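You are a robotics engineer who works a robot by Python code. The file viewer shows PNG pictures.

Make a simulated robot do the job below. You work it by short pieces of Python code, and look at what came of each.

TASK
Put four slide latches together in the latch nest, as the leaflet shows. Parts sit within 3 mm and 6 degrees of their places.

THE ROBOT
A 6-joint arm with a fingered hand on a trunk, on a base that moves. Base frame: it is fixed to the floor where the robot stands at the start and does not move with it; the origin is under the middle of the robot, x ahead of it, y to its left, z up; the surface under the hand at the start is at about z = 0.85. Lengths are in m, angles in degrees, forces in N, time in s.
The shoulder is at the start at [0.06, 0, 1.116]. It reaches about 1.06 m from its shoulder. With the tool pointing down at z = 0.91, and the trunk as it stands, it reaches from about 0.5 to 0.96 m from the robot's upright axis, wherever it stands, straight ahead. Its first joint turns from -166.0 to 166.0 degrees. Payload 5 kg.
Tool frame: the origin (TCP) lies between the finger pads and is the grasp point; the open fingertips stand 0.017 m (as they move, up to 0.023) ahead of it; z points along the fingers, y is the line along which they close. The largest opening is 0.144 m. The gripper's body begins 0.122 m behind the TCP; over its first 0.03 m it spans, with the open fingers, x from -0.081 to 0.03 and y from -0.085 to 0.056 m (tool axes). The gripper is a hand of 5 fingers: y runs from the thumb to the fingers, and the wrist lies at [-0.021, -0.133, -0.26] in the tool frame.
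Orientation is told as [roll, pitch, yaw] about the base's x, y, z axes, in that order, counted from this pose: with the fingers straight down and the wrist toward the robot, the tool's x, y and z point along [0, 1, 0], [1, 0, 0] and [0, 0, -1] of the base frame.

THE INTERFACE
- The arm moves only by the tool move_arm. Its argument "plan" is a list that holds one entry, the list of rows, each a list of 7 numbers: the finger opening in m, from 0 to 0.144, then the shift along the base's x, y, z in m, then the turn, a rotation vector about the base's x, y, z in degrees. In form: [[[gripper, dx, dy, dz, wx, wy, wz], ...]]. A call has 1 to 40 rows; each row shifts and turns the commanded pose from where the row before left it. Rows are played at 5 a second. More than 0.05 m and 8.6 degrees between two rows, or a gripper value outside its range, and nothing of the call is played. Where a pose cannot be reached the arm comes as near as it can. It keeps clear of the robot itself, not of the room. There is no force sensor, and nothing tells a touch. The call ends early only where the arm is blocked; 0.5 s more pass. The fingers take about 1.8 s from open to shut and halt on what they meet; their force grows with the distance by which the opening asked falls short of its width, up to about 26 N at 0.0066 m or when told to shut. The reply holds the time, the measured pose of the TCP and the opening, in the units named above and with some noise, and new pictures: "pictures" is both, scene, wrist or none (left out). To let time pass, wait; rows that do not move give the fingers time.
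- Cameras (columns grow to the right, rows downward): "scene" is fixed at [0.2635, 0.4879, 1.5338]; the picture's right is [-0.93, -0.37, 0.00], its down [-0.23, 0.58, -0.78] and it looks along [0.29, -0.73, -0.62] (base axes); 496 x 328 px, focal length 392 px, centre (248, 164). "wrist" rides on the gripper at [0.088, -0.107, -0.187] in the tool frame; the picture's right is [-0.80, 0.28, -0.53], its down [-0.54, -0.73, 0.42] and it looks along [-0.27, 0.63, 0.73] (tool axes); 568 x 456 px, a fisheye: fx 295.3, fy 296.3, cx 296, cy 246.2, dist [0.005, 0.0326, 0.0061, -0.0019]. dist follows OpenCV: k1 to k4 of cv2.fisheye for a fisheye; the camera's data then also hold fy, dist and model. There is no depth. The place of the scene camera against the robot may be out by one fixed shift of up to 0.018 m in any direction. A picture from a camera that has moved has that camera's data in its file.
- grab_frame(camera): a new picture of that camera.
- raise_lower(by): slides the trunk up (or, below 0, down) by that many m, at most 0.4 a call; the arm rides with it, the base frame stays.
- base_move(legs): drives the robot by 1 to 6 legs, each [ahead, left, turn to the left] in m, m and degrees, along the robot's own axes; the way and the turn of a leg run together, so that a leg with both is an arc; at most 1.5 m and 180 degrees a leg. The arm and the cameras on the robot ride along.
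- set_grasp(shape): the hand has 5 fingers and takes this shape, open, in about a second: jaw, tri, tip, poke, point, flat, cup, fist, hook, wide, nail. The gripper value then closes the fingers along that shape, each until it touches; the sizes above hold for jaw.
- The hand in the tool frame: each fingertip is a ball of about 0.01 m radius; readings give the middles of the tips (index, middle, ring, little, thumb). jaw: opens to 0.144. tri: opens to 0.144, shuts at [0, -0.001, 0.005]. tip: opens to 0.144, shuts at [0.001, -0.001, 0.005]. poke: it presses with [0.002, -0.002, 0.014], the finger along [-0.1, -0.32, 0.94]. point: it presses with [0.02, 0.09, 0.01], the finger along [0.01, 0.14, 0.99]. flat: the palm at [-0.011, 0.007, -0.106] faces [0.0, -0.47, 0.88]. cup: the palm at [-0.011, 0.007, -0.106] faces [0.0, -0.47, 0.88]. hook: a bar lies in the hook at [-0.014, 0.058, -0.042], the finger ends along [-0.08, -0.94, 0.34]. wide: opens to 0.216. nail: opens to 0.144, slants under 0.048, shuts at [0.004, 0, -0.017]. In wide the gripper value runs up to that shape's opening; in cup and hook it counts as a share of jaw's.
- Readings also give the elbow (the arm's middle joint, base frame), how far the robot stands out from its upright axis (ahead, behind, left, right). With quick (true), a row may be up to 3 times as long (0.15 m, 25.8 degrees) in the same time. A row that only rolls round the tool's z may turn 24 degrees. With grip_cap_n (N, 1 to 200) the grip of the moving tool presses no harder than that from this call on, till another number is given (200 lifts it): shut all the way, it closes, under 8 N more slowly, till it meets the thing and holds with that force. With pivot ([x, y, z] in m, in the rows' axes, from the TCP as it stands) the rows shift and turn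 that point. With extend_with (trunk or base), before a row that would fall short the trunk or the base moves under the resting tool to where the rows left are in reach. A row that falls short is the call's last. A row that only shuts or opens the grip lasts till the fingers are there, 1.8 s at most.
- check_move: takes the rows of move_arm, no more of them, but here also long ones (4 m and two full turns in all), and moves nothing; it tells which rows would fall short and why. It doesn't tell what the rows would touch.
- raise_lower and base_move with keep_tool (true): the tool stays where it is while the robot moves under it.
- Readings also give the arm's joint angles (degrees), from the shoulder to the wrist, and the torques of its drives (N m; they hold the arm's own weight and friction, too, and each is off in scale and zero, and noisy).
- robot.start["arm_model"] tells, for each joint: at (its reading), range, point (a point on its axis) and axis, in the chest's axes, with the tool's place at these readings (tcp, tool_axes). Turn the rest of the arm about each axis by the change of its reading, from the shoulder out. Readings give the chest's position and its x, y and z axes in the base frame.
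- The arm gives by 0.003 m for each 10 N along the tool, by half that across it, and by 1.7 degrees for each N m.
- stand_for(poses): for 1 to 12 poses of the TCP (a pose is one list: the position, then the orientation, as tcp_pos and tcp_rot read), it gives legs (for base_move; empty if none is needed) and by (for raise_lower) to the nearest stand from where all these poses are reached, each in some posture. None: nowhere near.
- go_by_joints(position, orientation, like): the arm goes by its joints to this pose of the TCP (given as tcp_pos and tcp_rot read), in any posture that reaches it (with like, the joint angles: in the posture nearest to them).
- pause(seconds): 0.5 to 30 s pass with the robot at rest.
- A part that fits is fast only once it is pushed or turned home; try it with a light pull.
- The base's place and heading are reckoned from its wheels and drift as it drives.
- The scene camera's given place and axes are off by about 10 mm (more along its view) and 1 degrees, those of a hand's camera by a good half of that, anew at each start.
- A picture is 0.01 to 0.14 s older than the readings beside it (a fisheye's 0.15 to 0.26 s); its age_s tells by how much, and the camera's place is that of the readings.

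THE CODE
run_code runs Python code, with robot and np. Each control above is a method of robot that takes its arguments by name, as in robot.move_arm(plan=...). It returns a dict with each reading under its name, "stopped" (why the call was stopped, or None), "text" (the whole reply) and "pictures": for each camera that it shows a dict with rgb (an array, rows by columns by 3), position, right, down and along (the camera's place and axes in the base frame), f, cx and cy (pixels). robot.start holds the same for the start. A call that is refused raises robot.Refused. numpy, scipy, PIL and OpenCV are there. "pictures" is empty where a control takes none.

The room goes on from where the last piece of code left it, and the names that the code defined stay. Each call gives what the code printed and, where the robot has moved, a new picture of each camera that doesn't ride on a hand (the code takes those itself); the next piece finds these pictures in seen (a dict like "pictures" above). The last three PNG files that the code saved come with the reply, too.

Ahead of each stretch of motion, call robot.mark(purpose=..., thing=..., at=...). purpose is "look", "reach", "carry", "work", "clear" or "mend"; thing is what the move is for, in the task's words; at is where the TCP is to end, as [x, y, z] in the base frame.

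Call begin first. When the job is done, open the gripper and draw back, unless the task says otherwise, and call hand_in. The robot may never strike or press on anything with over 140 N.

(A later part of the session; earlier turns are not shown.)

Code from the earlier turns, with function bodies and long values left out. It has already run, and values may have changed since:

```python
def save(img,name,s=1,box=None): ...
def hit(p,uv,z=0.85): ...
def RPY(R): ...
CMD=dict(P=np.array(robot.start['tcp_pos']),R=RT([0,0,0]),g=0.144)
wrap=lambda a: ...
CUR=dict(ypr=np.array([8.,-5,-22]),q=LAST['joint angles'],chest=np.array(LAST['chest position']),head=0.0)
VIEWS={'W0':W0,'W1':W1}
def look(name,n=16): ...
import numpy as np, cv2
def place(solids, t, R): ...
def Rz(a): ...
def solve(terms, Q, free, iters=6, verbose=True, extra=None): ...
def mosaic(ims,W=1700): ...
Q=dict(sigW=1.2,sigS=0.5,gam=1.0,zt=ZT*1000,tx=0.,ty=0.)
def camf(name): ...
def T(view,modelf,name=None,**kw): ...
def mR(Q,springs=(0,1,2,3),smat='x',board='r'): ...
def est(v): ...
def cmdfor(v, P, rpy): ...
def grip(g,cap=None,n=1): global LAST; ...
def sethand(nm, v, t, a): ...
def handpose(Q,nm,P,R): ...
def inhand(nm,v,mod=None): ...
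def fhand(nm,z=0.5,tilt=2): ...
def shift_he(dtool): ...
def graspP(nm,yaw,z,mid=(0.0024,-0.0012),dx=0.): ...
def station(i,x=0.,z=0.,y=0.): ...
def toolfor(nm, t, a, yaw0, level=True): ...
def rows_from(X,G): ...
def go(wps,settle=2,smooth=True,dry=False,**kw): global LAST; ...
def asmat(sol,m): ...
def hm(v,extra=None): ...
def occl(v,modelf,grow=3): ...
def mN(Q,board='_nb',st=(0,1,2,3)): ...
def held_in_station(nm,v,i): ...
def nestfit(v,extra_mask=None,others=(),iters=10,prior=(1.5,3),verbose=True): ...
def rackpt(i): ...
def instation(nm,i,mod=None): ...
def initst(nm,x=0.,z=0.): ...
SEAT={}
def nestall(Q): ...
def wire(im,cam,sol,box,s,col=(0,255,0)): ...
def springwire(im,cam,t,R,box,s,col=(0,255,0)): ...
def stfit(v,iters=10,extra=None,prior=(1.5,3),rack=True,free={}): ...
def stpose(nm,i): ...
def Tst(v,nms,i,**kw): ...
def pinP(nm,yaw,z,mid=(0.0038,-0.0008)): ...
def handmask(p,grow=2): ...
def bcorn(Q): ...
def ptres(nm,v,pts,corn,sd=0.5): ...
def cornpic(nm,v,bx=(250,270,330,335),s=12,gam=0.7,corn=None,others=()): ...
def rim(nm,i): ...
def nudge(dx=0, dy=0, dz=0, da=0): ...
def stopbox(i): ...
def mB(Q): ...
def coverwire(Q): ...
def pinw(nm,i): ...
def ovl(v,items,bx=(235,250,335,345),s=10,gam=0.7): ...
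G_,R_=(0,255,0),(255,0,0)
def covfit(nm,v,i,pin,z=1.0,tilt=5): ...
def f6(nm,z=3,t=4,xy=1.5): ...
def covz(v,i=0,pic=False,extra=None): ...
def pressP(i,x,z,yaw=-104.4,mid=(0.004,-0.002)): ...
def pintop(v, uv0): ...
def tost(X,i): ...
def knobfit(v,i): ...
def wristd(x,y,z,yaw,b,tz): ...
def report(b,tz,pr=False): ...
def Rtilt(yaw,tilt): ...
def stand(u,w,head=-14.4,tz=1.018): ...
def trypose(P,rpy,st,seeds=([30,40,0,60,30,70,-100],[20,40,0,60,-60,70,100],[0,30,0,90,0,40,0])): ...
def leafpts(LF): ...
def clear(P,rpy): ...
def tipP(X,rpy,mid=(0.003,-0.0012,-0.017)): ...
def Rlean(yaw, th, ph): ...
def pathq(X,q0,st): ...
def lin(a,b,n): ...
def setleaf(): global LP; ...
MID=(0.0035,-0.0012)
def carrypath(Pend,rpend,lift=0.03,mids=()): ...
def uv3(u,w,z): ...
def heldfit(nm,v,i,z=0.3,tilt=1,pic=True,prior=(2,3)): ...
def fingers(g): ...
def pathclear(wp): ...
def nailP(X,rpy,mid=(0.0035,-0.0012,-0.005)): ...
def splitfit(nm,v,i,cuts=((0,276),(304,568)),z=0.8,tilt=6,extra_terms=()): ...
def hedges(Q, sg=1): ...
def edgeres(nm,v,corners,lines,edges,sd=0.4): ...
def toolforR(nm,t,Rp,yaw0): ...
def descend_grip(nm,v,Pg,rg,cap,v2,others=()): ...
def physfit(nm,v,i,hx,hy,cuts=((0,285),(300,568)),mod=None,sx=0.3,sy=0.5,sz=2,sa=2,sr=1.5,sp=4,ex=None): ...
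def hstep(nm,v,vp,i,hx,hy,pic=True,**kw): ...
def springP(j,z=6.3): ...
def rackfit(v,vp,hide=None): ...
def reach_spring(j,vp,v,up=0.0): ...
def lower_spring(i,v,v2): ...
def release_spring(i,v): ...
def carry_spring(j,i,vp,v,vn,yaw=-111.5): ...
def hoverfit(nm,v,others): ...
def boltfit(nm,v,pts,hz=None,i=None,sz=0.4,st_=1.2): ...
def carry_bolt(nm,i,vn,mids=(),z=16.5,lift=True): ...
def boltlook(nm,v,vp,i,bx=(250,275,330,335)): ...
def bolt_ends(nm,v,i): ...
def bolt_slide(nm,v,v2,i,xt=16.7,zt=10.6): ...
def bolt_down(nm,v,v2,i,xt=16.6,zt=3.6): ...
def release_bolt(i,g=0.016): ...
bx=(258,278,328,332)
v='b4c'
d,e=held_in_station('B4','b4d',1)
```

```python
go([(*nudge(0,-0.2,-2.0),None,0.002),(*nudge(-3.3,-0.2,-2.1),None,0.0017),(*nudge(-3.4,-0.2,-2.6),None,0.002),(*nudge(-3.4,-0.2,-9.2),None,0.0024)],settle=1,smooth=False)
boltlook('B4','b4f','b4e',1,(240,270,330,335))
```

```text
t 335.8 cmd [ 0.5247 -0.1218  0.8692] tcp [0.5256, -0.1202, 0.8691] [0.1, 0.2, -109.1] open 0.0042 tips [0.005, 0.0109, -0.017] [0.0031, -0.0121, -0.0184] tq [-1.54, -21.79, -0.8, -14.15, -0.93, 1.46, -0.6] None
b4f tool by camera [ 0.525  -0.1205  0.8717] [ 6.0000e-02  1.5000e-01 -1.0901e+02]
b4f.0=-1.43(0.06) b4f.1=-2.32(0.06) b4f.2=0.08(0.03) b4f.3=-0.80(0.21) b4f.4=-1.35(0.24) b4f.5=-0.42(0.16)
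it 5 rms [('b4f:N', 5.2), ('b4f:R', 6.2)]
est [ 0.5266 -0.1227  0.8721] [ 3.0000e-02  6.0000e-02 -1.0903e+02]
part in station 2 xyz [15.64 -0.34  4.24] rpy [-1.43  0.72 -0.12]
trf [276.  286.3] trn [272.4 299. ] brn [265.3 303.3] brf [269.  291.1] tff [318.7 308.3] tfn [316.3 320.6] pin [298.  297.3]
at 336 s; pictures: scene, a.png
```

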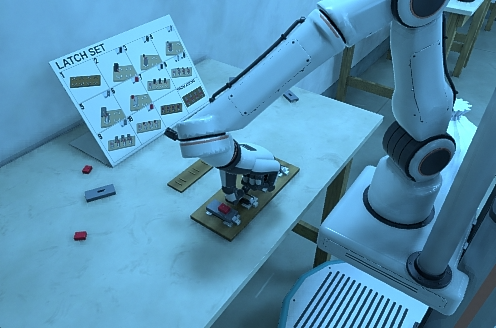

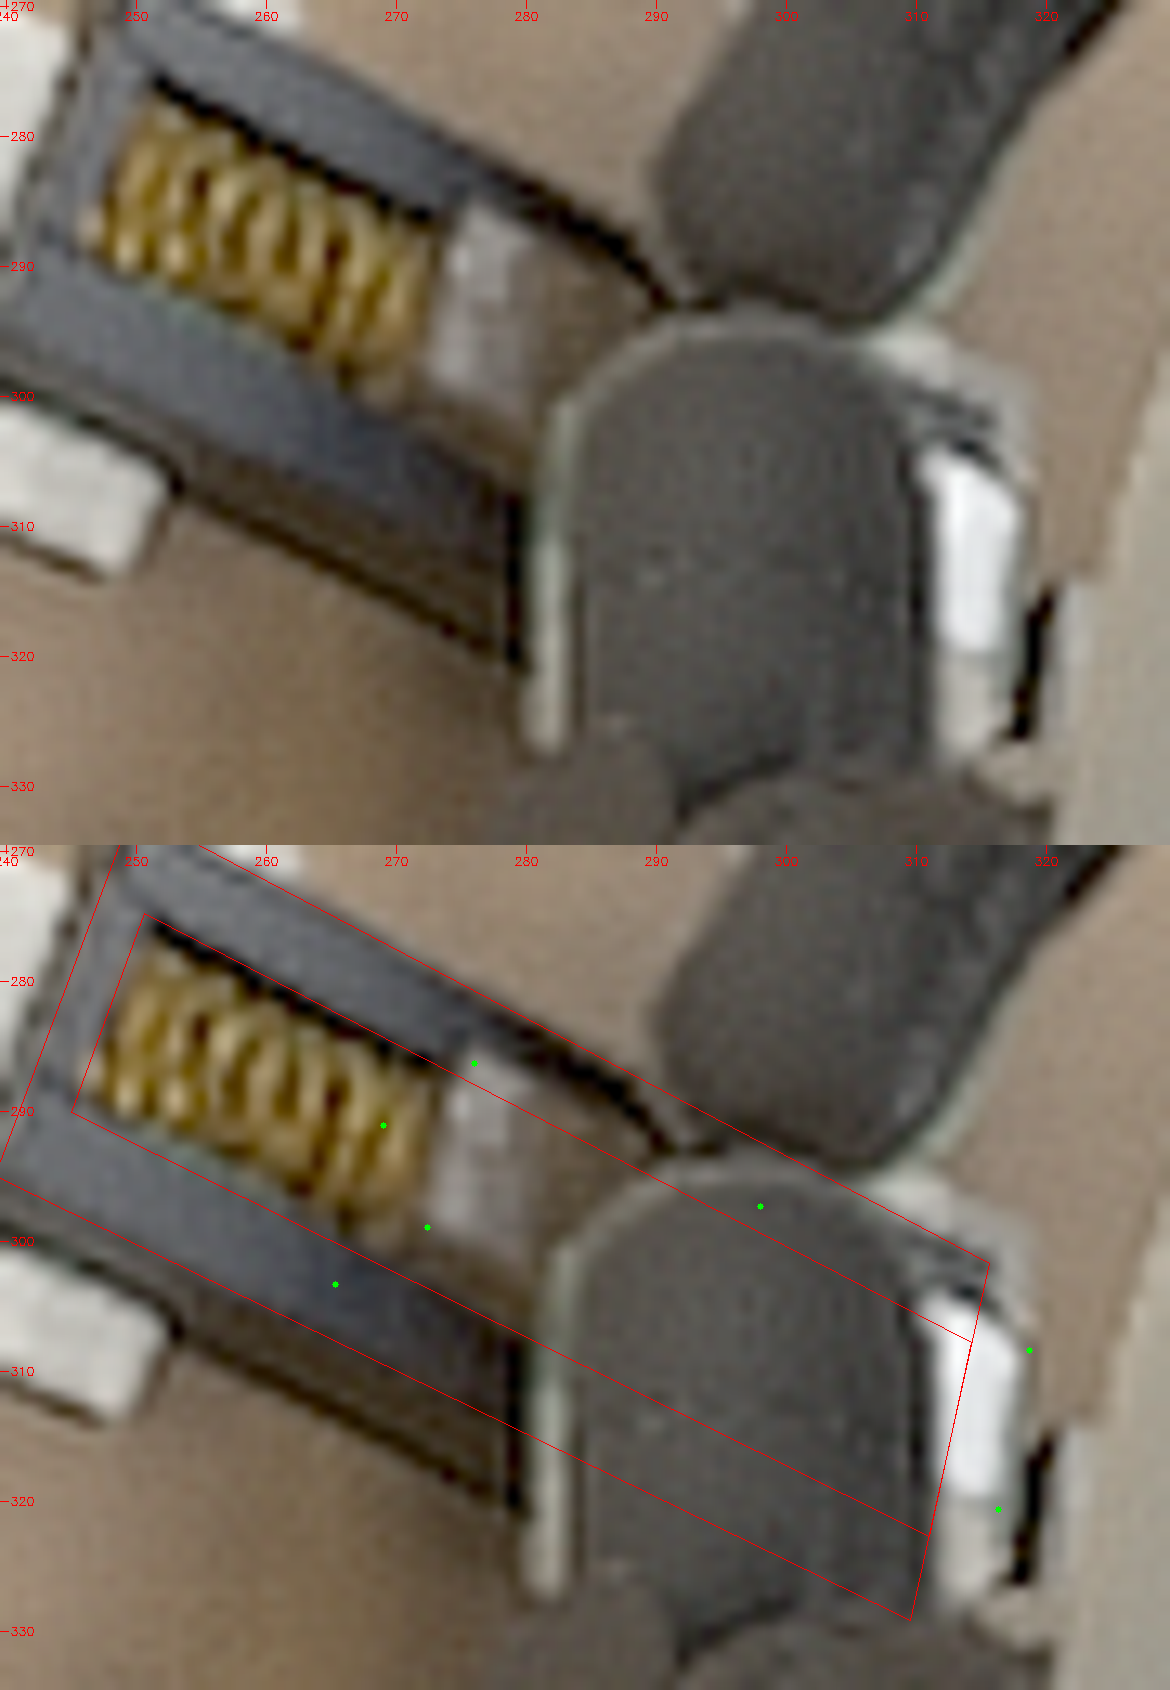

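```python
go([(*nudge(0.3,0,-0.8),None,0.002)],settle=0,smooth=False)
release_bolt(1,0.012)
yaw=wrap(Q['C2a']+90);Pg=graspP('C2',yaw,0.8455,MID,dx=-4)
robot.mark(purpose='reach',thing='cover for latch 3',at=[float(x) for x in Pg])
P0=CMD['P'].copy();r0=CUR['ypr'].copy()
go([(P0+[0,0,0.014],r0,None,0.007),(P0+[0.004,0.02,0.04],r0+[0,0,6],None,0.02)],settle=1)
v='b4g';look(v,12);camf(v)
for j in range(6):Q[v+'.%d'%j]=Q['b4f.%d'%j]
stfit(v,prior=(2,3))
im=np.hstack([ovl(v,[],(205,205,335,345),5,0.6),ovl(v,[(pinw('Bs2',1),G_),(pinw('Bs3',2),G_),(rim('Hs2',1),R_),(rim('Hs3',2),R_)],(205,205,335,345),5,0.6)]);save(im,'b.png')
P,rp=cmdfor('b4b',Pg,[0,0,yaw]);print(P-Pg,rp)
wp=[(np.array([0.70,-0.06,0.915]),[0,0,-75],0.044,0.04),(P+[-0.025,-0.005,0.042],rp+[0,0,-4],None,0.04),(P+[0,0,0.024],rp,None,0.02)]
go(wp,settle=3)
save(hoverfit('C2','c2a',('K4',)),'a.png')
```

```text
t 336.1 cmd [ 0.5244 -0.1218  0.8684] tcp [0.5255, -0.1202, 0.869] [0.1, 0.2, -109.0] open 0.0042 tips [0.005, 0.0109, -0.017] [0.0031, -0.0121, -0.0184] tq [-1.19, -22.0, -0.34, -14.15, -0.87, 1.4, -0.41] None
t 337.4 tcp [0.5251, -0.1214, 0.8683] [0.0, 0.2, -109.0] open 0.011 tips [0.0053, 0.0136, -0.0168] [0.0025, -0.0172, -0.0178] tq [-1.33, -21.62, -0.92, -15.13, -0.88, 1.46, -0.55]
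t 339.0 cmd [ 0.5284 -0.1018  0.9084] tcp [0.5264, -0.1008, 0.9085] [0.0, 0.3, -103.1] open 0.0128 tips [0.0041, 0.0169, -0.0155] [0.0034, -0.0172, -0.0181] tq [-1.15, -22.07, -0.72, -15.56, -0.99, 1.25, -0.5] None
b4g tool by camera [ 0.5283 -0.1003  0.9096] [-1.0000e-02  1.7000e-01 -1.0307e+02]
b4g.0=-1.83(0.08) b4g.1=-2.96(0.07) b4g.2=1.52(0.04) b4g.3=1.12(0.22) b4g.4=-4.28(0.27) b4g.5=-3.55(0.17)
it 10 rms [('b4g:N', 7.3), ('b4g:R', 5.6)]
est [ 0.5295 -0.1032  0.9091] [-8.0000e-02  4.0000e-02 -1.0335e+02]
[-0.00098195  0.00295435 -0.00128346] [-2.05346594e-02 -1.47427112e-02 -4.24796435e+01]
t 343.0 cmd [ 0.8697 -0.0157  0.8682] tcp [0.8677, -0.0153, 0.8691] [0.0, -0.4, -43.0] open 0.0413 tips [0.0017, 0.0324, -0.0153] [0.0022, -0.033, -0.0183] tq [-1.63, -37.24, -0.42, -18.37, -2.16, -0.39, -0.47] None
c2a tool by camera [ 0.8679 -0.0148  0.869 ] [-2.000e-02 -4.300e-01 -4.296e+01]
c2a.0=2.42(0.42) c2a.1=-2.91(0.42) c2a.2=0.05(0.34) c2a.3=-1.07(1.47) c2a.4=-0.43(1.49) c2a.5=-2.75(1.27)
it 12 rms [('c2a:C2', 1.7), ('c2a:K4', 3.4)]
[ 0.87   -0.017   0.8716] [  0.08  -0.53 -43.05]
C2x=869.50(0.09) C2y=-18.28(0.09) C2a=-132.81(0.22)
it 2 rms [('c2a:C2', 1.7)]
at 343 s; pictures: scene, b.png, a.png
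```

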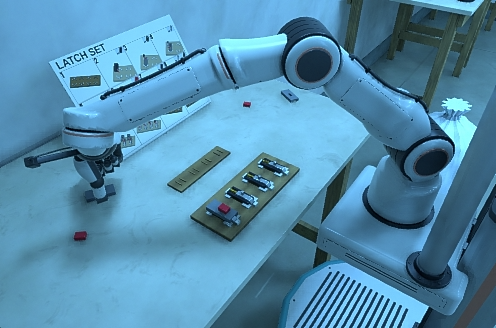

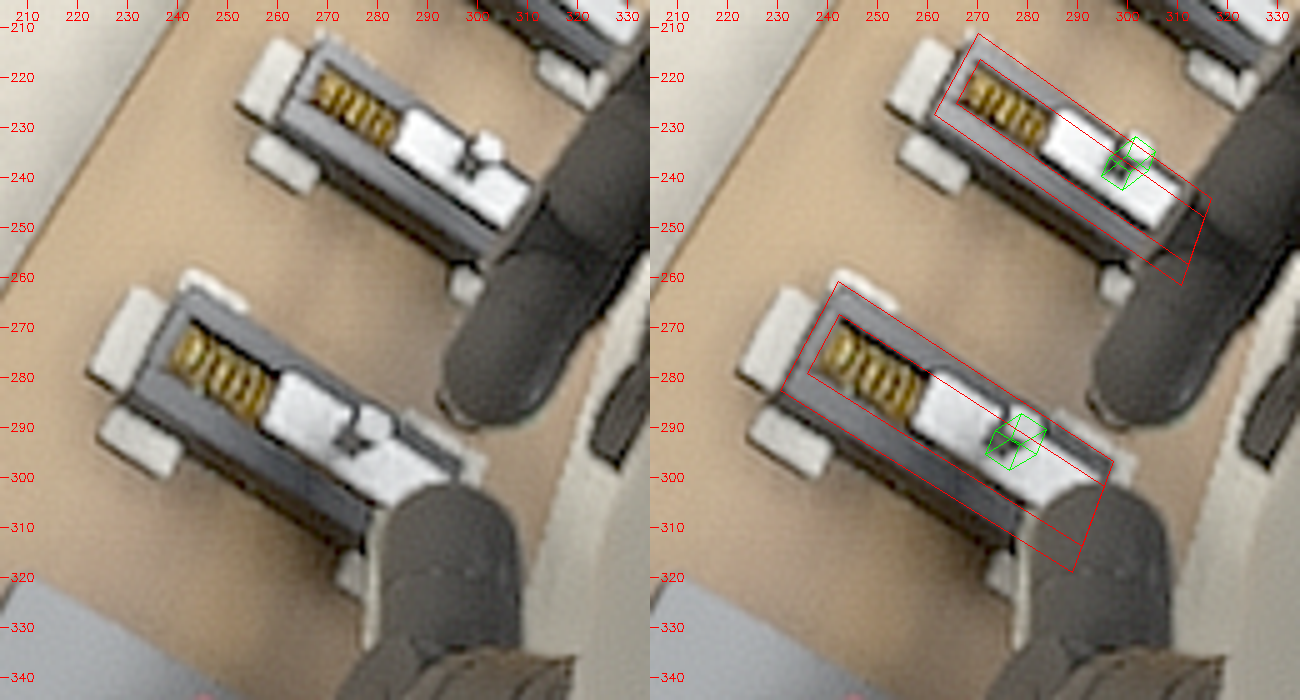

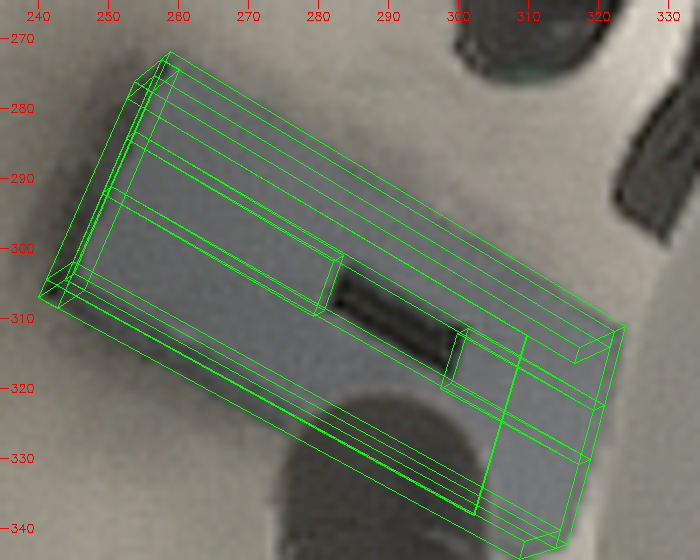

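```python
for i,uv in((1,(279.6,289.3)),(2,(302,234))):
    u,w=pintop('b4g',np.array(uv));X=tost(hit(camf('b4g')(Q),u,0.861+0.0246),i);print(i,np.round(u,1),np.round(X,1))
for v in('c1b','c1c','c1d','c1e','c1f','c1g','c1h','c1i','c1j','c1k','c1l','c1m'):
    P,R=est(v);rd=VIEWS[v]['read'];print(v,rd['opening'],'est',np.round(tost(P,0),1),'cmd',np.round(tost(VIEWS[v]['cmd'][0],0),1),np.round(RPY(R),1),rd['joint torques'][1],rd['joint torques'][3])
yaw=wrap(Q['C2a']+90)
descend_grip('C2','c2a',graspP('C2',yaw,0.8457,MID,dx=-4),[0,0,yaw],10,'c2b',('K4',))
v='c2b';sethand('C2',v,[Q['C2x'],Q['C2y'],850],Q['C2a']);print([round(Q['C2h'+k],2) for k in 'xyzrpa'])
t=T(v,inhand('C2',v),'C2',margin=4);solve([t],Q,fhand('C2',0.5,1),iters=12)
save(t.pic(4),'a.png')
save(mosaic([ovl(v,[],(240,255,335,345),5,0.6) for v in('c1b','c1d','c1e','c1f','c1g','c1h')],1430),'b.png')
```

```text
1 [280.8 292.2] [ 9.1 -1.2 24.6]
2 [302.4 233.9] [ 7.4  1.2 24.6]
c1b 0.0429 est [   6.  -156.2  -15.2] cmd [   5.9 -155.4  -17.5] [ 0.3  0.1 49.4] -24.3 -16.17
c1c 0.0274 est [   3.7 -154.5   28.6] cmd [   2.2 -153.2   27.5] [ 0.2 -0.1 43.4] -24.63 -18.49
c1d 0.0273 est [ 3.9  1.9 24.4] cmd [ 2.4  2.4 22.1] [  -0.3   -0.3 -105.8] -26.13 -15.88
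c1e 0.0273 est [ 4.1 -0.  12.6] cmd [ 2.1  1.2 11. ] [ 1.000e-01 -1.000e-01 -1.058e+02] -25.98 -16.62
c1f 0.0281 est [2.7 0.6 6.2] cmd [1.7 1.7 2. ] [ 3.000e-01 -1.000e-01 -1.058e+02] -22.98 -13.4
c1g 0.029 est [2.7 0.8 4.2] cmd [ 2.3  1.7 -3.5] [ 5.000e-01 -1.000e-01 -1.058e+02] -19.61 -10.8
c1h 0.0418 est [  9.5 -12.8  44.2] cmd [  8.3 -12.3  42. ] [ 1.000e-01 -1.000e-01 -1.058e+02] -25.04 -16.55
c1i 0.0 est [-2.1  2.  17.1] cmd [-4.2  2.5 15.4] [ 3.000e-01  1.000e-01 -1.043e+02] -25.66 -16.36
c1j 0.0 est [-2.7  2.3 13. ] cmd [-4.2  2.5  1.4] [ 6.000e-01  1.000e-01 -1.045e+02] -14.71 -9.66
c1k 0.0 est [-2.9  1.9 11.9] cmd [-4.2  2.5 -4.6] [   1.     0.  -104.6] -11.19 -7.1
c1l 0.0416 est [  4.5 -14.7  43.1] cmd [  2.8 -13.5  41.4] [-1.000e-01  1.000e-01 -1.044e+02] -25.2 -17.56
c1m 0.026 est [3.5 2.1 4. ] cmd [0.9 2.7 2.9] [-0.000e+00  1.000e-01 -1.044e+02] -26.58 -15.52
t 344.5 cmd [ 0.8705 -0.0175  0.8423] tcp [0.8694, -0.0174, 0.8441] [0.1, -0.5, -43.0] open 0.0422 tips [0.0017, 0.0324, -0.0153] [0.0022, -0.033, -0.0183] tq [-1.35, -34.74, -0.24, -17.39, -1.55, -0.1, -0.5] None
t 345.8 tcp [0.8707, -0.0179, 0.8434] [0.0, -0.5, -43.0] open 0.0294 tips [0.0035, 0.0238, -0.0173] [0.0026, -0.0257, -0.0179] tq [-2.04, -35.76, -0.87, -18.13, -1.42, -0.17, -0.58]
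c2b tool by camera [ 0.8699 -0.0178  0.8447] [  0.12  -0.5  -43.06]
c2b.0=1.78(0.54) c2b.1=-2.49(0.61) c2b.2=0.84(0.53) c2b.3=-1.51(2.07) c2b.4=-2.70(1.88) c2b.5=0.20(1.63)
it 10 rms [('c2b:K4', 3.3)]
est [ 0.8718 -0.0205  0.8465] [ 3.000e-02 -6.500e-01 -4.307e+01] wanted [ 0.8707 -0.0187  0.8457]
[-3.16, 0.01, 3.53, -0.65, -0.03, -89.74]
C2hx=0.38(0.31) C2hy=0.21(0.27) C2hz=3.35(0.39) C2ha=-89.34(0.42) C2hr=0.21(0.69) C2hp=0.69(0.64)
it 10 rms [('c2b:C2', 2.0)]
at 346 s; pictures: scene, a.png, b.png
```

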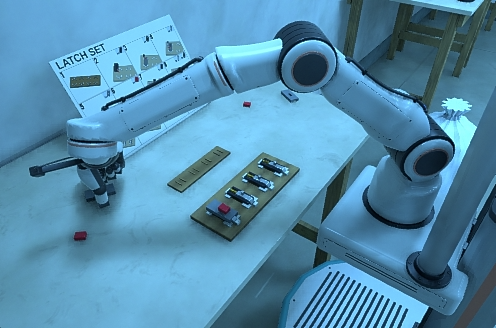

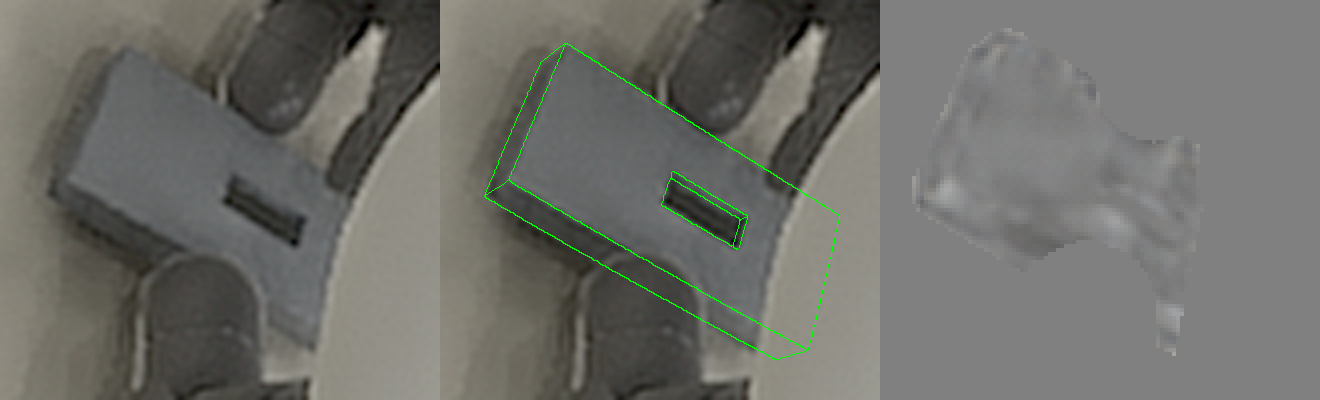

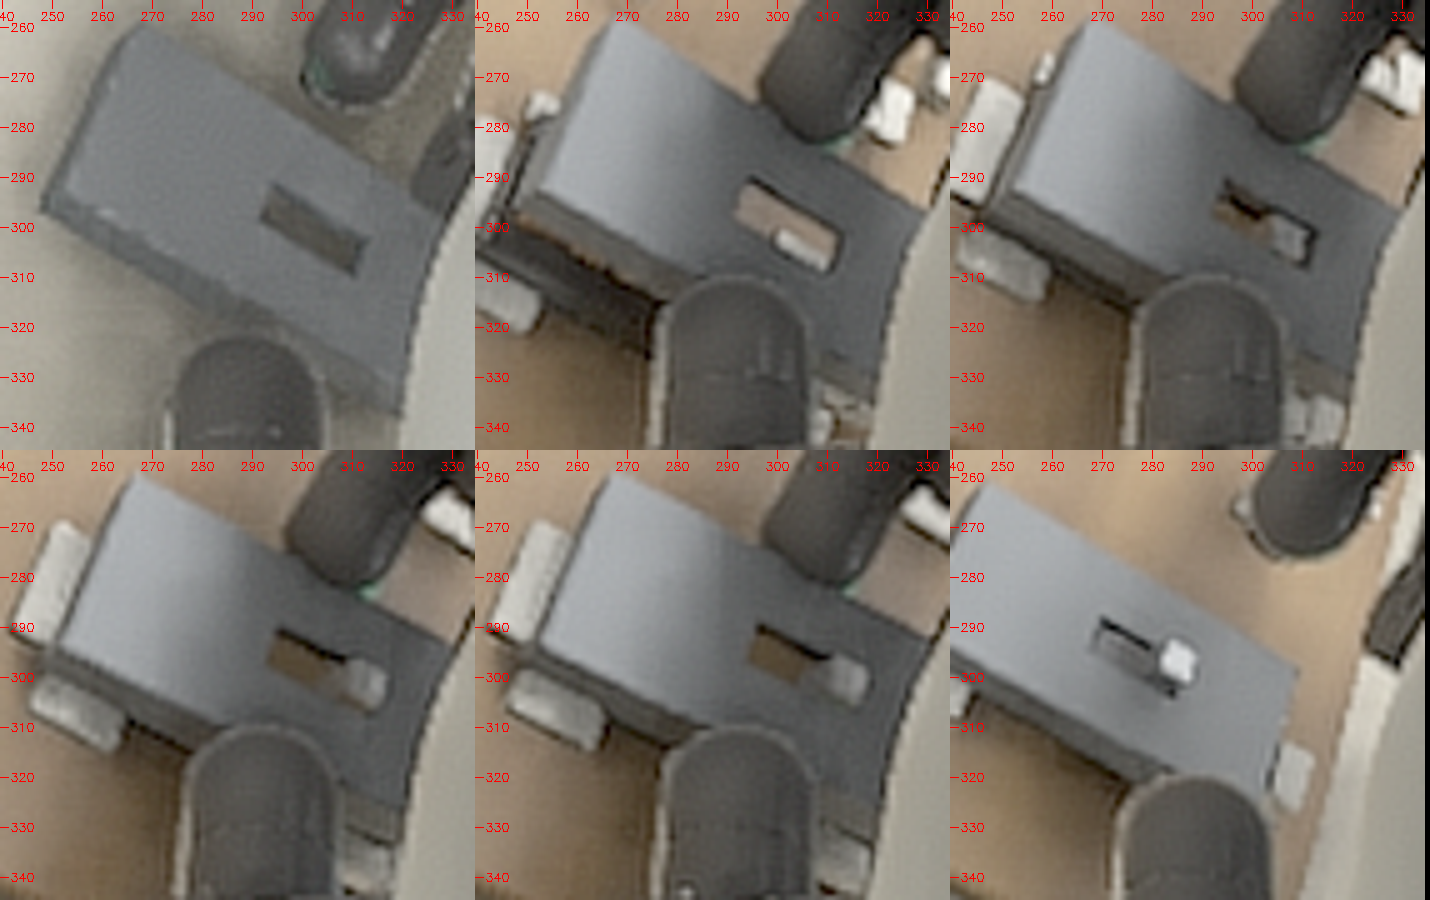

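```python
Q['Bs2x']=16.9;Q['Bs2y']=-0.1;Q['Bs3x']=16.4;Q['Bs3y']=0.8
F=fhand('C2',0.3,1);F['C2hz']=(.3,4.7,0.2);solve([t],Q,F,iters=12)
def carry_cover(nm,i,vn,yaw0,mids=(),z=21.5):
    n='Hs%d'%(i+1);Pt,rt=toolfor(nm,station(i,Q[n+'x'],z,Q[n+'y']),Q['Na']+Q[n+'a']*0.5,yaw0)
    P,rp=cmdfor(vn,Pt,rt)
    robot.mark(purpose='carry',thing='cover for latch %d'%(i+1),at=[float(x) for x in P-[0,0,0.012]])
    P0=CMD['P'].copy();r0=CUR['ypr'].copy()
    wp=[(P0+[0,0,0.016],r0,None,0.008),(P0+[0,0,0.032],r0,None,0.016)]+[(np.array(p),np.array(r_),None,0.04) for p,r_ in mids]+[(P+[0,0,0.018],rp,None,0.035),(P,rp,None,0.008)]
    go(wp,dry=True);go(wp,settle=3)
def coverlook(nm,v,vp,i,hx=None,hy=None,sz=0.5,sp=3,sr=1.5):
    look(v,12);camf(v)
    for j in range(6):Q[v+'.%d'%j]=Q[vp+'.%d'%j]
    stfit(v,extra=occl(v,inhand(nm,v),3),prior=(2,3));held_in_station(nm,v,i)
    ex=occl(v,pinw('Bs%d'%(i+1),i),2);n='Hs%d'%(i+1)
    def f(Q): return inhand(nm,v)(Q)+place(mN(Q,'_nb',(i,)),np.array([Q['Nx'],Q['Ny'],850])*1e-3,Rz(Q['Na']))+instation(n,i)(Q)
    ts=[]
    for a,b in((0,284),(284,568)):
        mk=handmask(VIEWS[v],2)|ex;mk[:,:a]=True;mk[:,b:]=True;ts.append(T(v,f,nm,mask=mk,margin=3))
    F={nm+'hx':(.3,hx,0.4),nm+'hy':(.3,hy,0.7),nm+'hz':(.3,None,sz),nm+'ha':(.7,None,3),nm+'hr':(1.5,None,sr),nm+'hp':(.7,None,sp)}
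    solve(ts,Q,F,iters=20);d=held_in_station(nm,v,i);print('housing',[round(Q[n+k],2) for k in 'xya'])
    bx=(235,250,336,345)
    save(np.hstack([ovl(v,[],bx,7,0.55),ovl(v,[(inhand(nm,v,coverwire),G_),(pinw('Bs%d'%(i+1),i),R_)],bx,7,0.55)]),'a.png');return d
carry_cover('C2',2,'s3c',-104.4,[(np.array([0.66,-0.17,0.905]),[0,0,-88])])
coverlook('C2','c2c','s3c',2,Q['C2hx'],Q['C2hy'],sz=1.5)
```

```text
C2hx=-0.22(0.22) C2hy=0.89(0.21) C2hz=4.58(0.19) C2ha=-88.98(0.38) C2hr=0.64(0.68) C2hp=1.44(0.61)
it 4 rms [('c2b:C2', 2.1)]
rows 22 err 0.0 max step [1. 4. 0. 6. 2. 3. 5.] min [-44.   4.   0.  69. -64.  70.  71.] max [-41.  45.   0. 124. -53.  98. 116.] end [-44.   5.   0. 124. -53.  95. 116.]
t 351.2 cmd [ 0.519  -0.1902  0.8755] tcp [0.5191, -0.1883, 0.8758] [-1.5, 1.0, -105.3] open 0.0276 tips [0.0031, 0.024, -0.0173] [0.0033, -0.0252, -0.0183] tq [-0.64, -18.42, -1.01, -15.65, -1.14, 1.25, -0.58] None
c2c tool by camera [ 0.5193 -0.1884  0.8753] [  -1.31    1.12 -105.24]
c2c.0=-0.19(0.06) c2c.1=-2.89(0.05) c2c.2=-1.39(0.04) c2c.3=0.16(0.21) c2c.4=-7.60(0.26) c2c.5=0.59(0.17)
it 10 rms [('c2c:N', 4.8), ('c2c:R', 5.7)]
est [ 0.5196 -0.1902  0.8783] [  -1.65    0.9  -105.4 ]
part in station 3 xyz [ 1.03 -1.88 21.85] rpy [-0.29 -0.2  -0.  ]
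C2hx=-0.11(0.24) C2hy=0.55(0.15) C2hz=3.69(0.34) C2ha=-90.35(0.23) C2hr=0.07(0.49) C2hp=2.04(0.39)
it 3 rms [('c2c:C2', 4.4), ('c2c:C2', 5.8)]
part in station 3 xyz [ 1.39 -1.78 20.97] rpy [-0.82  0.38 -1.38]
housing [np.float64(0.48), 0.25, np.float64(0.13)]
at 351 s; pictures: scene, a.png
```

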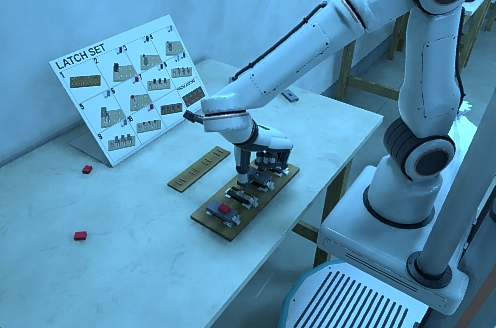

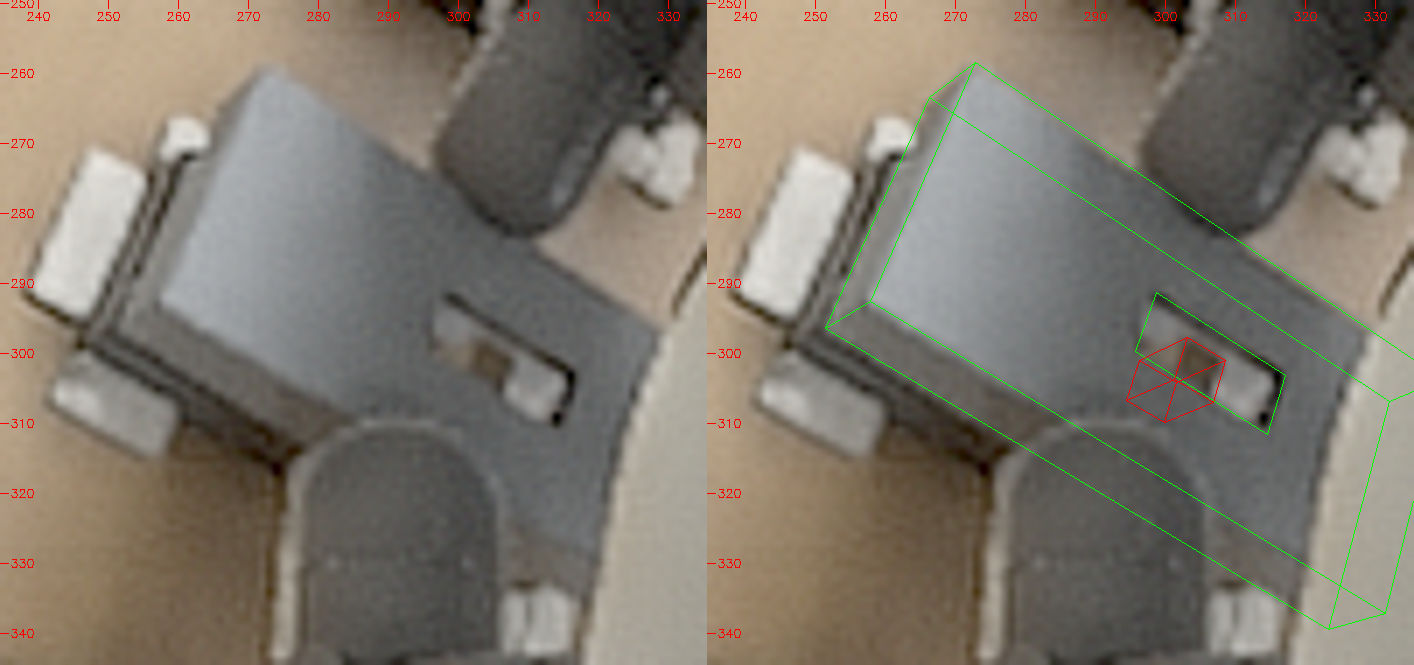

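```python
def cover_align(nm,v,i,z,rot=True):
    n='Hs%d'%(i+1);d,e=held_in_station(nm,v,i)
    if rot:
        Pt,rt=toolforR(nm,station(i,Q[n+'x'],z,Q[n+'y']),Rz(Q['Na']+Q[n+'a']),CUR['ypr'][2]);P,rp=cmdfor(v,Pt,rt)
    else: P,rp=nudge(Q[n+'x']-d[0],Q[n+'y']-d[1],z-d[2])
    P1=P.copy();P1[2]=CMD['P'][2]+0.25*(P[2]-CMD['P'][2]);print(np.round((P-CMD['P'])*1e3,1),np.round(rp-CUR['ypr'],1))
    go([(P1,rp,None,0.002),(P,rp,None,0.0025)],settle=2)
cover_align('C2','c2c',2,14.2)
coverlook('C2','c2d','c2c',2,-0.2,0.7,sz=0.4,sp=1.5,sr=1)
```

```text
part in station 3 xyz [ 1.39 -1.78 20.97] rpy [-0.82  0.38 -1.38]
[ 0.3 -2.3 -6.8] [-0.4 -0.8  1.5]
t 353.1 cmd [ 0.5193 -0.1925  0.8687] tcp [0.5183, -0.1924, 0.869] [-1.6, 0.2, -103.9] open 0.0276 tips [0.0031, 0.024, -0.0173] [0.0033, -0.0252, -0.0183] tq [-1.65, -19.43, -0.67, -14.25, -1.26, 1.43, -0.46] None
c2d tool by camera [ 0.5195 -0.1904  0.8703] [  -1.52    0.17 -103.96]
c2d.0=-1.63(0.05) c2d.1=-2.45(0.04) c2d.2=0.70(0.04) c2d.3=-0.75(0.17) c2d.4=-5.57(0.23) c2d.5=3.07(0.16)
it 10 rms [('c2d:N', 4.8), ('c2d:R', 5.9)]
est [ 0.5203 -0.1929  0.8707] [-1.8500e+00  1.0000e-02 -1.0394e+02]
part in station 3 xyz [-1.000e-02  6.300e-01  1.336e+01] rpy [0.07 0.18 0.09]
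C2hx=-0.13(0.22) C2hy=0.51(0.17) C2hz=3.64(0.29) C2ha=-90.36(0.26) C2hr=-0.20(0.48) C2hp=1.46(0.49)
it 20 rms [('c2d:C2', 4.2), ('c2d:C2', 4.9)]
part in station 3 xyz [ 0.03  0.62 13.31] rpy [-0.2  -0.39  0.08]
housing [np.float64(0.48), 0.25, np.float64(0.13)]
at 353 s; pictures: scene, a.png
```

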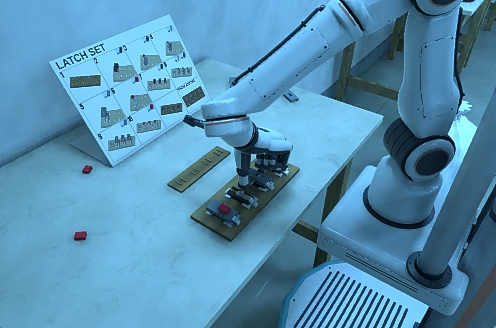

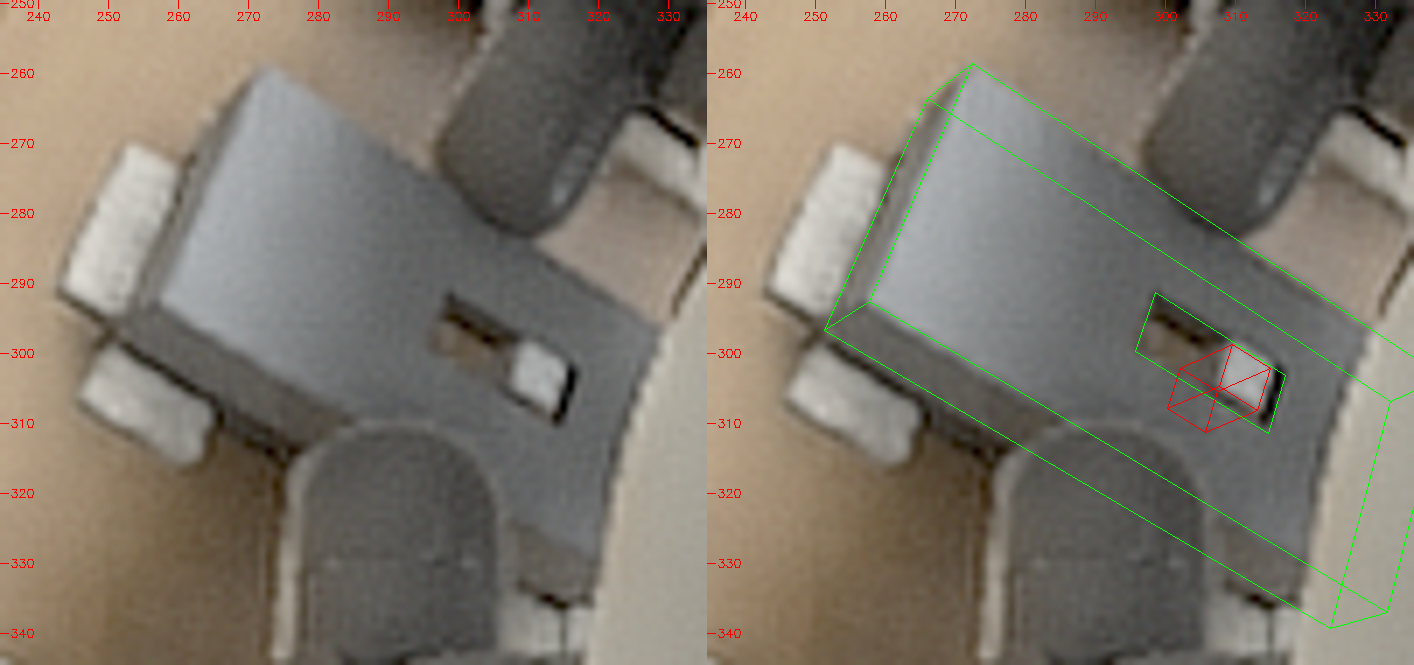

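```python
Q['Hs3x']=0.1;Q['Hs3y']=0.3
go([(*nudge(0.1,-0.3,-1.0),None,0.002),(*nudge(0.1,-0.3,-6.0),None,0.002)],settle=2,smooth=False)
coverlook('C2','c2e','c2d',2,-0.2,0.6,sz=0.6,sp=2,sr=1.5)
```

```text
t 354.4 cmd [ 0.5193 -0.1922  0.8627] tcp [0.519, -0.192, 0.8632] [-1.6, 0.2, -103.9] open 0.0276 tips [0.0031, 0.024, -0.0173] [0.0033, -0.0252, -0.0183] tq [-1.31, -19.47, -0.1, -14.08, -1.04, 1.3, -0.5] None
c2e tool by camera [ 0.5188 -0.1906  0.8642] [  -1.4     0.31 -103.99]
c2e.0=-2.38(0.05) c2e.1=-2.77(0.05) c2e.2=-0.04(0.04) c2e.3=-1.22(0.19) c2e.4=-7.17(0.24) c2e.5=3.17(0.15)
it 7 rms [('c2e:N', 4.6), ('c2e:R', 6.0)]
est [ 0.5204 -0.1931  0.8651] [-1.7900e+00  8.0000e-02 -1.0399e+02]
part in station 3 xyz [-0.05  0.75  7.72] rpy [-0.27 -0.32  0.04]
C2hx=-0.05(0.24) C2hy=0.68(0.14) C2hz=3.92(0.33) C2ha=-90.73(0.20) C2hr=0.93(0.46) C2hp=2.51(0.38)
it 13 rms [('c2e:C2', 3.6), ('c2e:C2', 5.6)]
part in station 3 xyz [-0.23  0.82  8.  ] rpy [ 0.87  0.72 -0.34]
housing [0.1, 0.3, np.float64(0.13)]
at 354 s; pictures: scene, a.png
```

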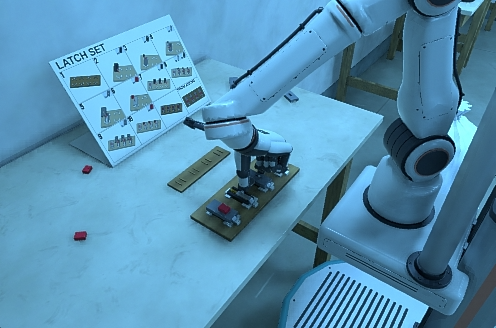

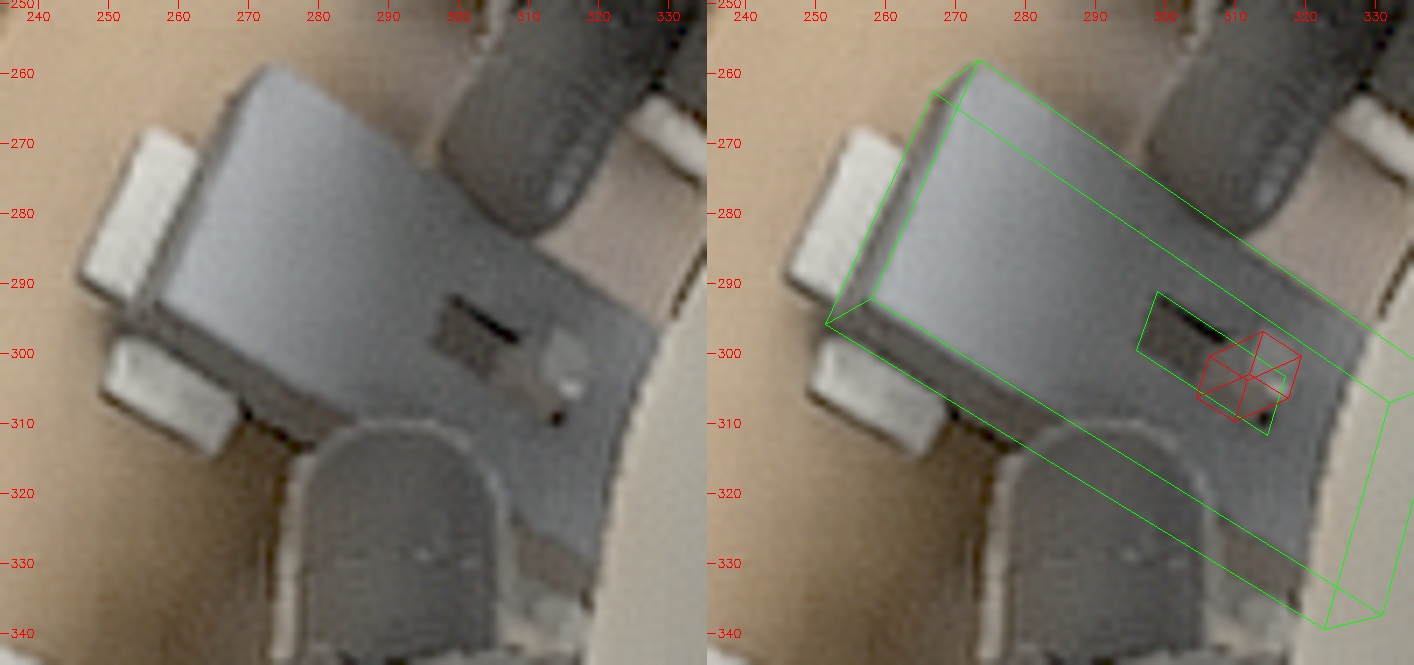

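```python
go([(*nudge(0.1,-0.2,-2.4),None,0.0012)],settle=2,smooth=False)
coverlook('C2','c2f','c2e',2,-0.2,0.6,sz=0.8,sp=2,sr=1.5)
```

```text
t 355.6 cmd [ 0.5193 -0.1919  0.8603] tcp [0.5189, -0.192, 0.8625] [-1.4, 0.1, -103.9] open 0.028 tips [0.0031, 0.024, -0.0173] [0.0034, -0.025, -0.0192] tq [-1.66, -17.3, -0.37, -13.56, -0.36, 1.07, -0.62] None
c2f tool by camera [ 0.518  -0.1908  0.8633] [  -1.4     0.18 -104.02]
c2f.0=-2.62(0.05) c2f.1=-2.50(0.04) c2f.2=-0.66(0.03) c2f.3=-0.44(0.18) c2f.4=-5.66(0.22) c2f.5=3.12(0.15)
it 10 rms [('c2f:N', 4.6), ('c2f:R', 6.2)]
est [ 0.5202 -0.1925  0.8642] [-1.7400e+00  4.0000e-02 -1.0401e+02]
part in station 3 xyz [0.12 0.32 7.04] rpy [ 0.92  0.77 -0.36]
C2hx=-0.02(0.21) C2hy=0.58(0.13) C2hz=5.26(0.29) C2ha=-90.51(0.20) C2hr=0.87(0.38) C2hp=2.02(0.38)
it 9 rms [('c2f:C2', 3.2), ('c2f:C2', 5.7)]
part in station 3 xyz [0.18 0.35 8.38] rpy [ 0.85  0.29 -0.14]
housing [0.1, 0.3, np.float64(0.13)]
at 362 s; pictures: scene, a.png
```

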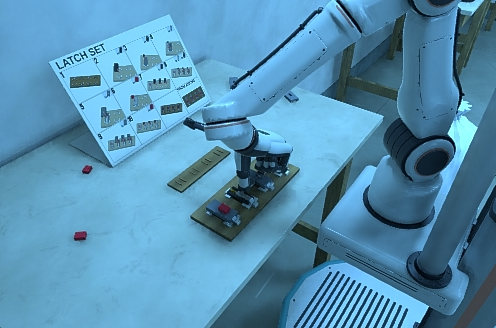

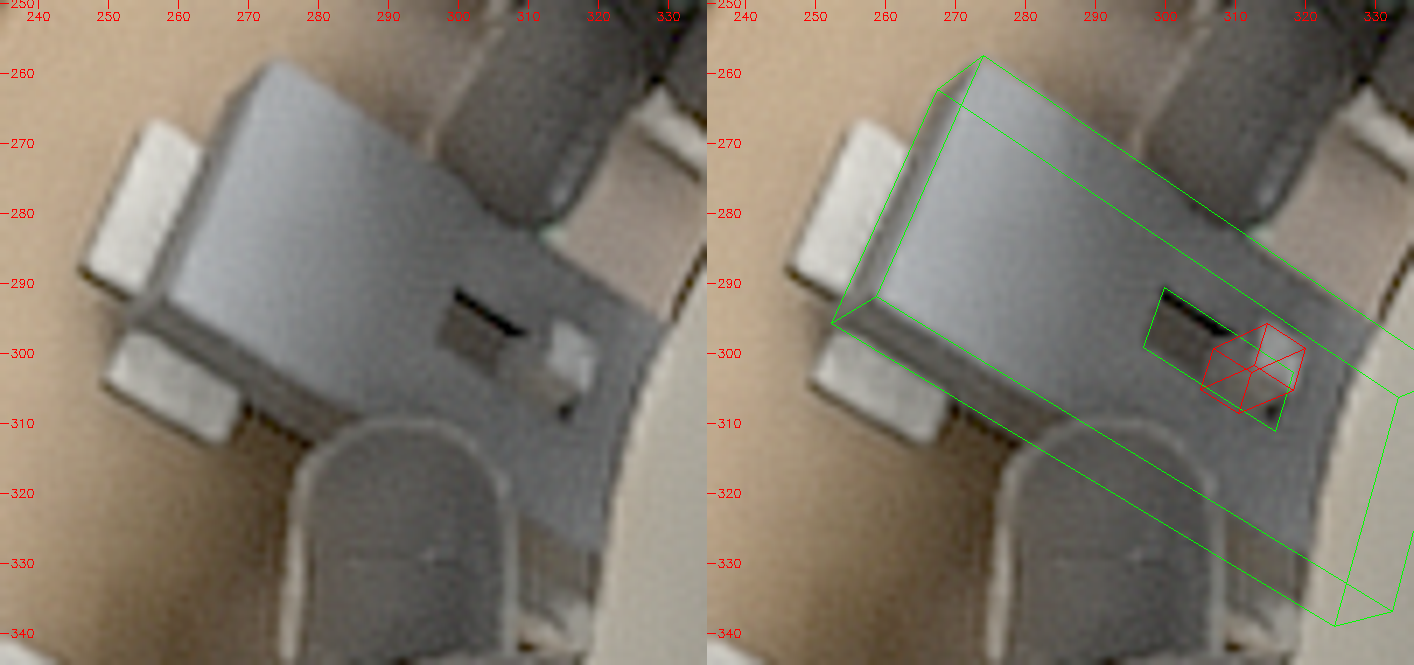

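```python
Qk=dict(Q)
for v in('c1h','c1i','c1l'):
    covz(v,0)
for k in 'xyzarp':Q['Cs1'+k]=Qk['Cs1'+k]
def cover_release(i,vp,v,yaw,g=0.037):
    n='%d'%(i+1);initst('Cs'+n,Q['Hs'+n+'x'],8.6);Q['Cs'+n+'y']=Q['Hs'+n+'y'];SEAT['Cs'+n]=i
    P,rp=cmdfor(vp,pressP(i,-7+Q['Hs'+n+'x'],24,yaw)+Rz(Q['Na'])@[0,Q['Hs'+n+'y']*1e-3,0],[0,0,yaw])
    robot.mark(purpose='work',thing='cover of latch '+n+', press home',at=[float(x) for x in P-[0,0,0.007]])
    grip(g)
    P0=CMD['P'].copy();r0=CUR['ypr'].copy()
    go([(np.r_[P0[:2],P[2]-0.004],r0,None,0.007),(P,rp,None,0.005)],settle=0)
    grip(0,26)
    look(v,12);camf(v)
    for j in range(6):Q[v+'.%d'%j]=Q[vp+'.%d'%j]
    stfit(v,prior=(2,3));t=covz(v,i);print('tool',np.round(tost(est(v)[0],i),1),'cmd',np.round(tost(CMD['P'],i),1))
    save(np.hstack([ovl(v,[],(235,250,336,345),7,0.55),ovl(v,[(instation('Cs'+n,i,coverwire),G_)],(235,250,336,345),7,0.55)]),'a.png')
cover_release(2,'c2f','c2g',-104.4)
```

```text
Cs1x=0.44(0.10) Cs1y=0.33(0.09) Cs1z=8.28(0.19) Cs1a=-0.21(0.21) Cs1r=0.36(0.24) Cs1p=0.59(0.37)
it 5 rms [('c1h:st', 4.6)]
Cs1x=0.42(0.12) Cs1y=0.26(0.10) Cs1z=8.70(0.35) Cs1a=0.04(0.24) Cs1r=0.20(0.28) Cs1p=0.61(0.50)
it 12 rms [('c1i:st', 4.0)]
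Cs1x=-0.37(0.10) Cs1y=0.25(0.09) Cs1z=8.05(0.20) Cs1a=0.49(0.19) Cs1r=0.42(0.25) Cs1p=0.10(0.34)
it 6 rms [('c1l:st', 4.1)]
t 364.2 tcp [0.5182, -0.1923, 0.8611] [-1.4, 0.5, -104.0] open 0.0356 tips [0.0031, 0.0283, -0.0164] [0.0028, -0.0286, -0.0195] tq [-2.03, -18.99, -0.23, -14.6, -0.45, 0.89, -0.66]
t 366.0 cmd [ 0.5225 -0.1947  0.8767] tcp [0.5216, -0.1953, 0.8778] [0.1, -0.2, -104.2] open 0.0372 tips [0.0035, 0.0298, -0.0158] [0.0032, -0.0304, -0.0183] tq [-1.62, -18.38, -0.83, -14.99, -1.22, 1.38, -0.44] None
t 368.1 tcp [0.5216, -0.1953, 0.8778] [0.1, -0.2, -104.2] open 0.0001 tips [0.0046, 0.0076, -0.015] [0.0034, -0.0098, -0.0165] tq [-1.77, -18.94, -0.25, -14.85, -1.25, 1.31, -0.47]
c2g tool by camera [ 0.522  -0.1936  0.8783] [ 2.4000e-01  1.0000e-02 -1.0418e+02]
c2g.0=-2.18(0.06) c2g.1=-2.79(0.05) c2g.2=-0.13(0.04) c2g.3=-0.11(0.19) c2g.4=-7.10(0.24) c2g.5=2.92(0.17)
it 10 rms [('c2g:N', 6.1), ('c2g:R', 5.6)]
est [ 0.5233 -0.1958  0.8794] [  -0.15   -0.18 -104.22]
Cs3x=0.28(0.12) Cs3y=0.30(0.10) Cs3z=8.06(0.32) Cs3a=-0.05(0.23) Cs3r=0.00(0.27) Cs3p=0.31(0.46)
it 7 rms [('c2g:st', 4.2)]
tool [-3.   2.8 18.4] cmd [-1.9  2.  15.7]
at 368 s; pictures: scene, a.png
```

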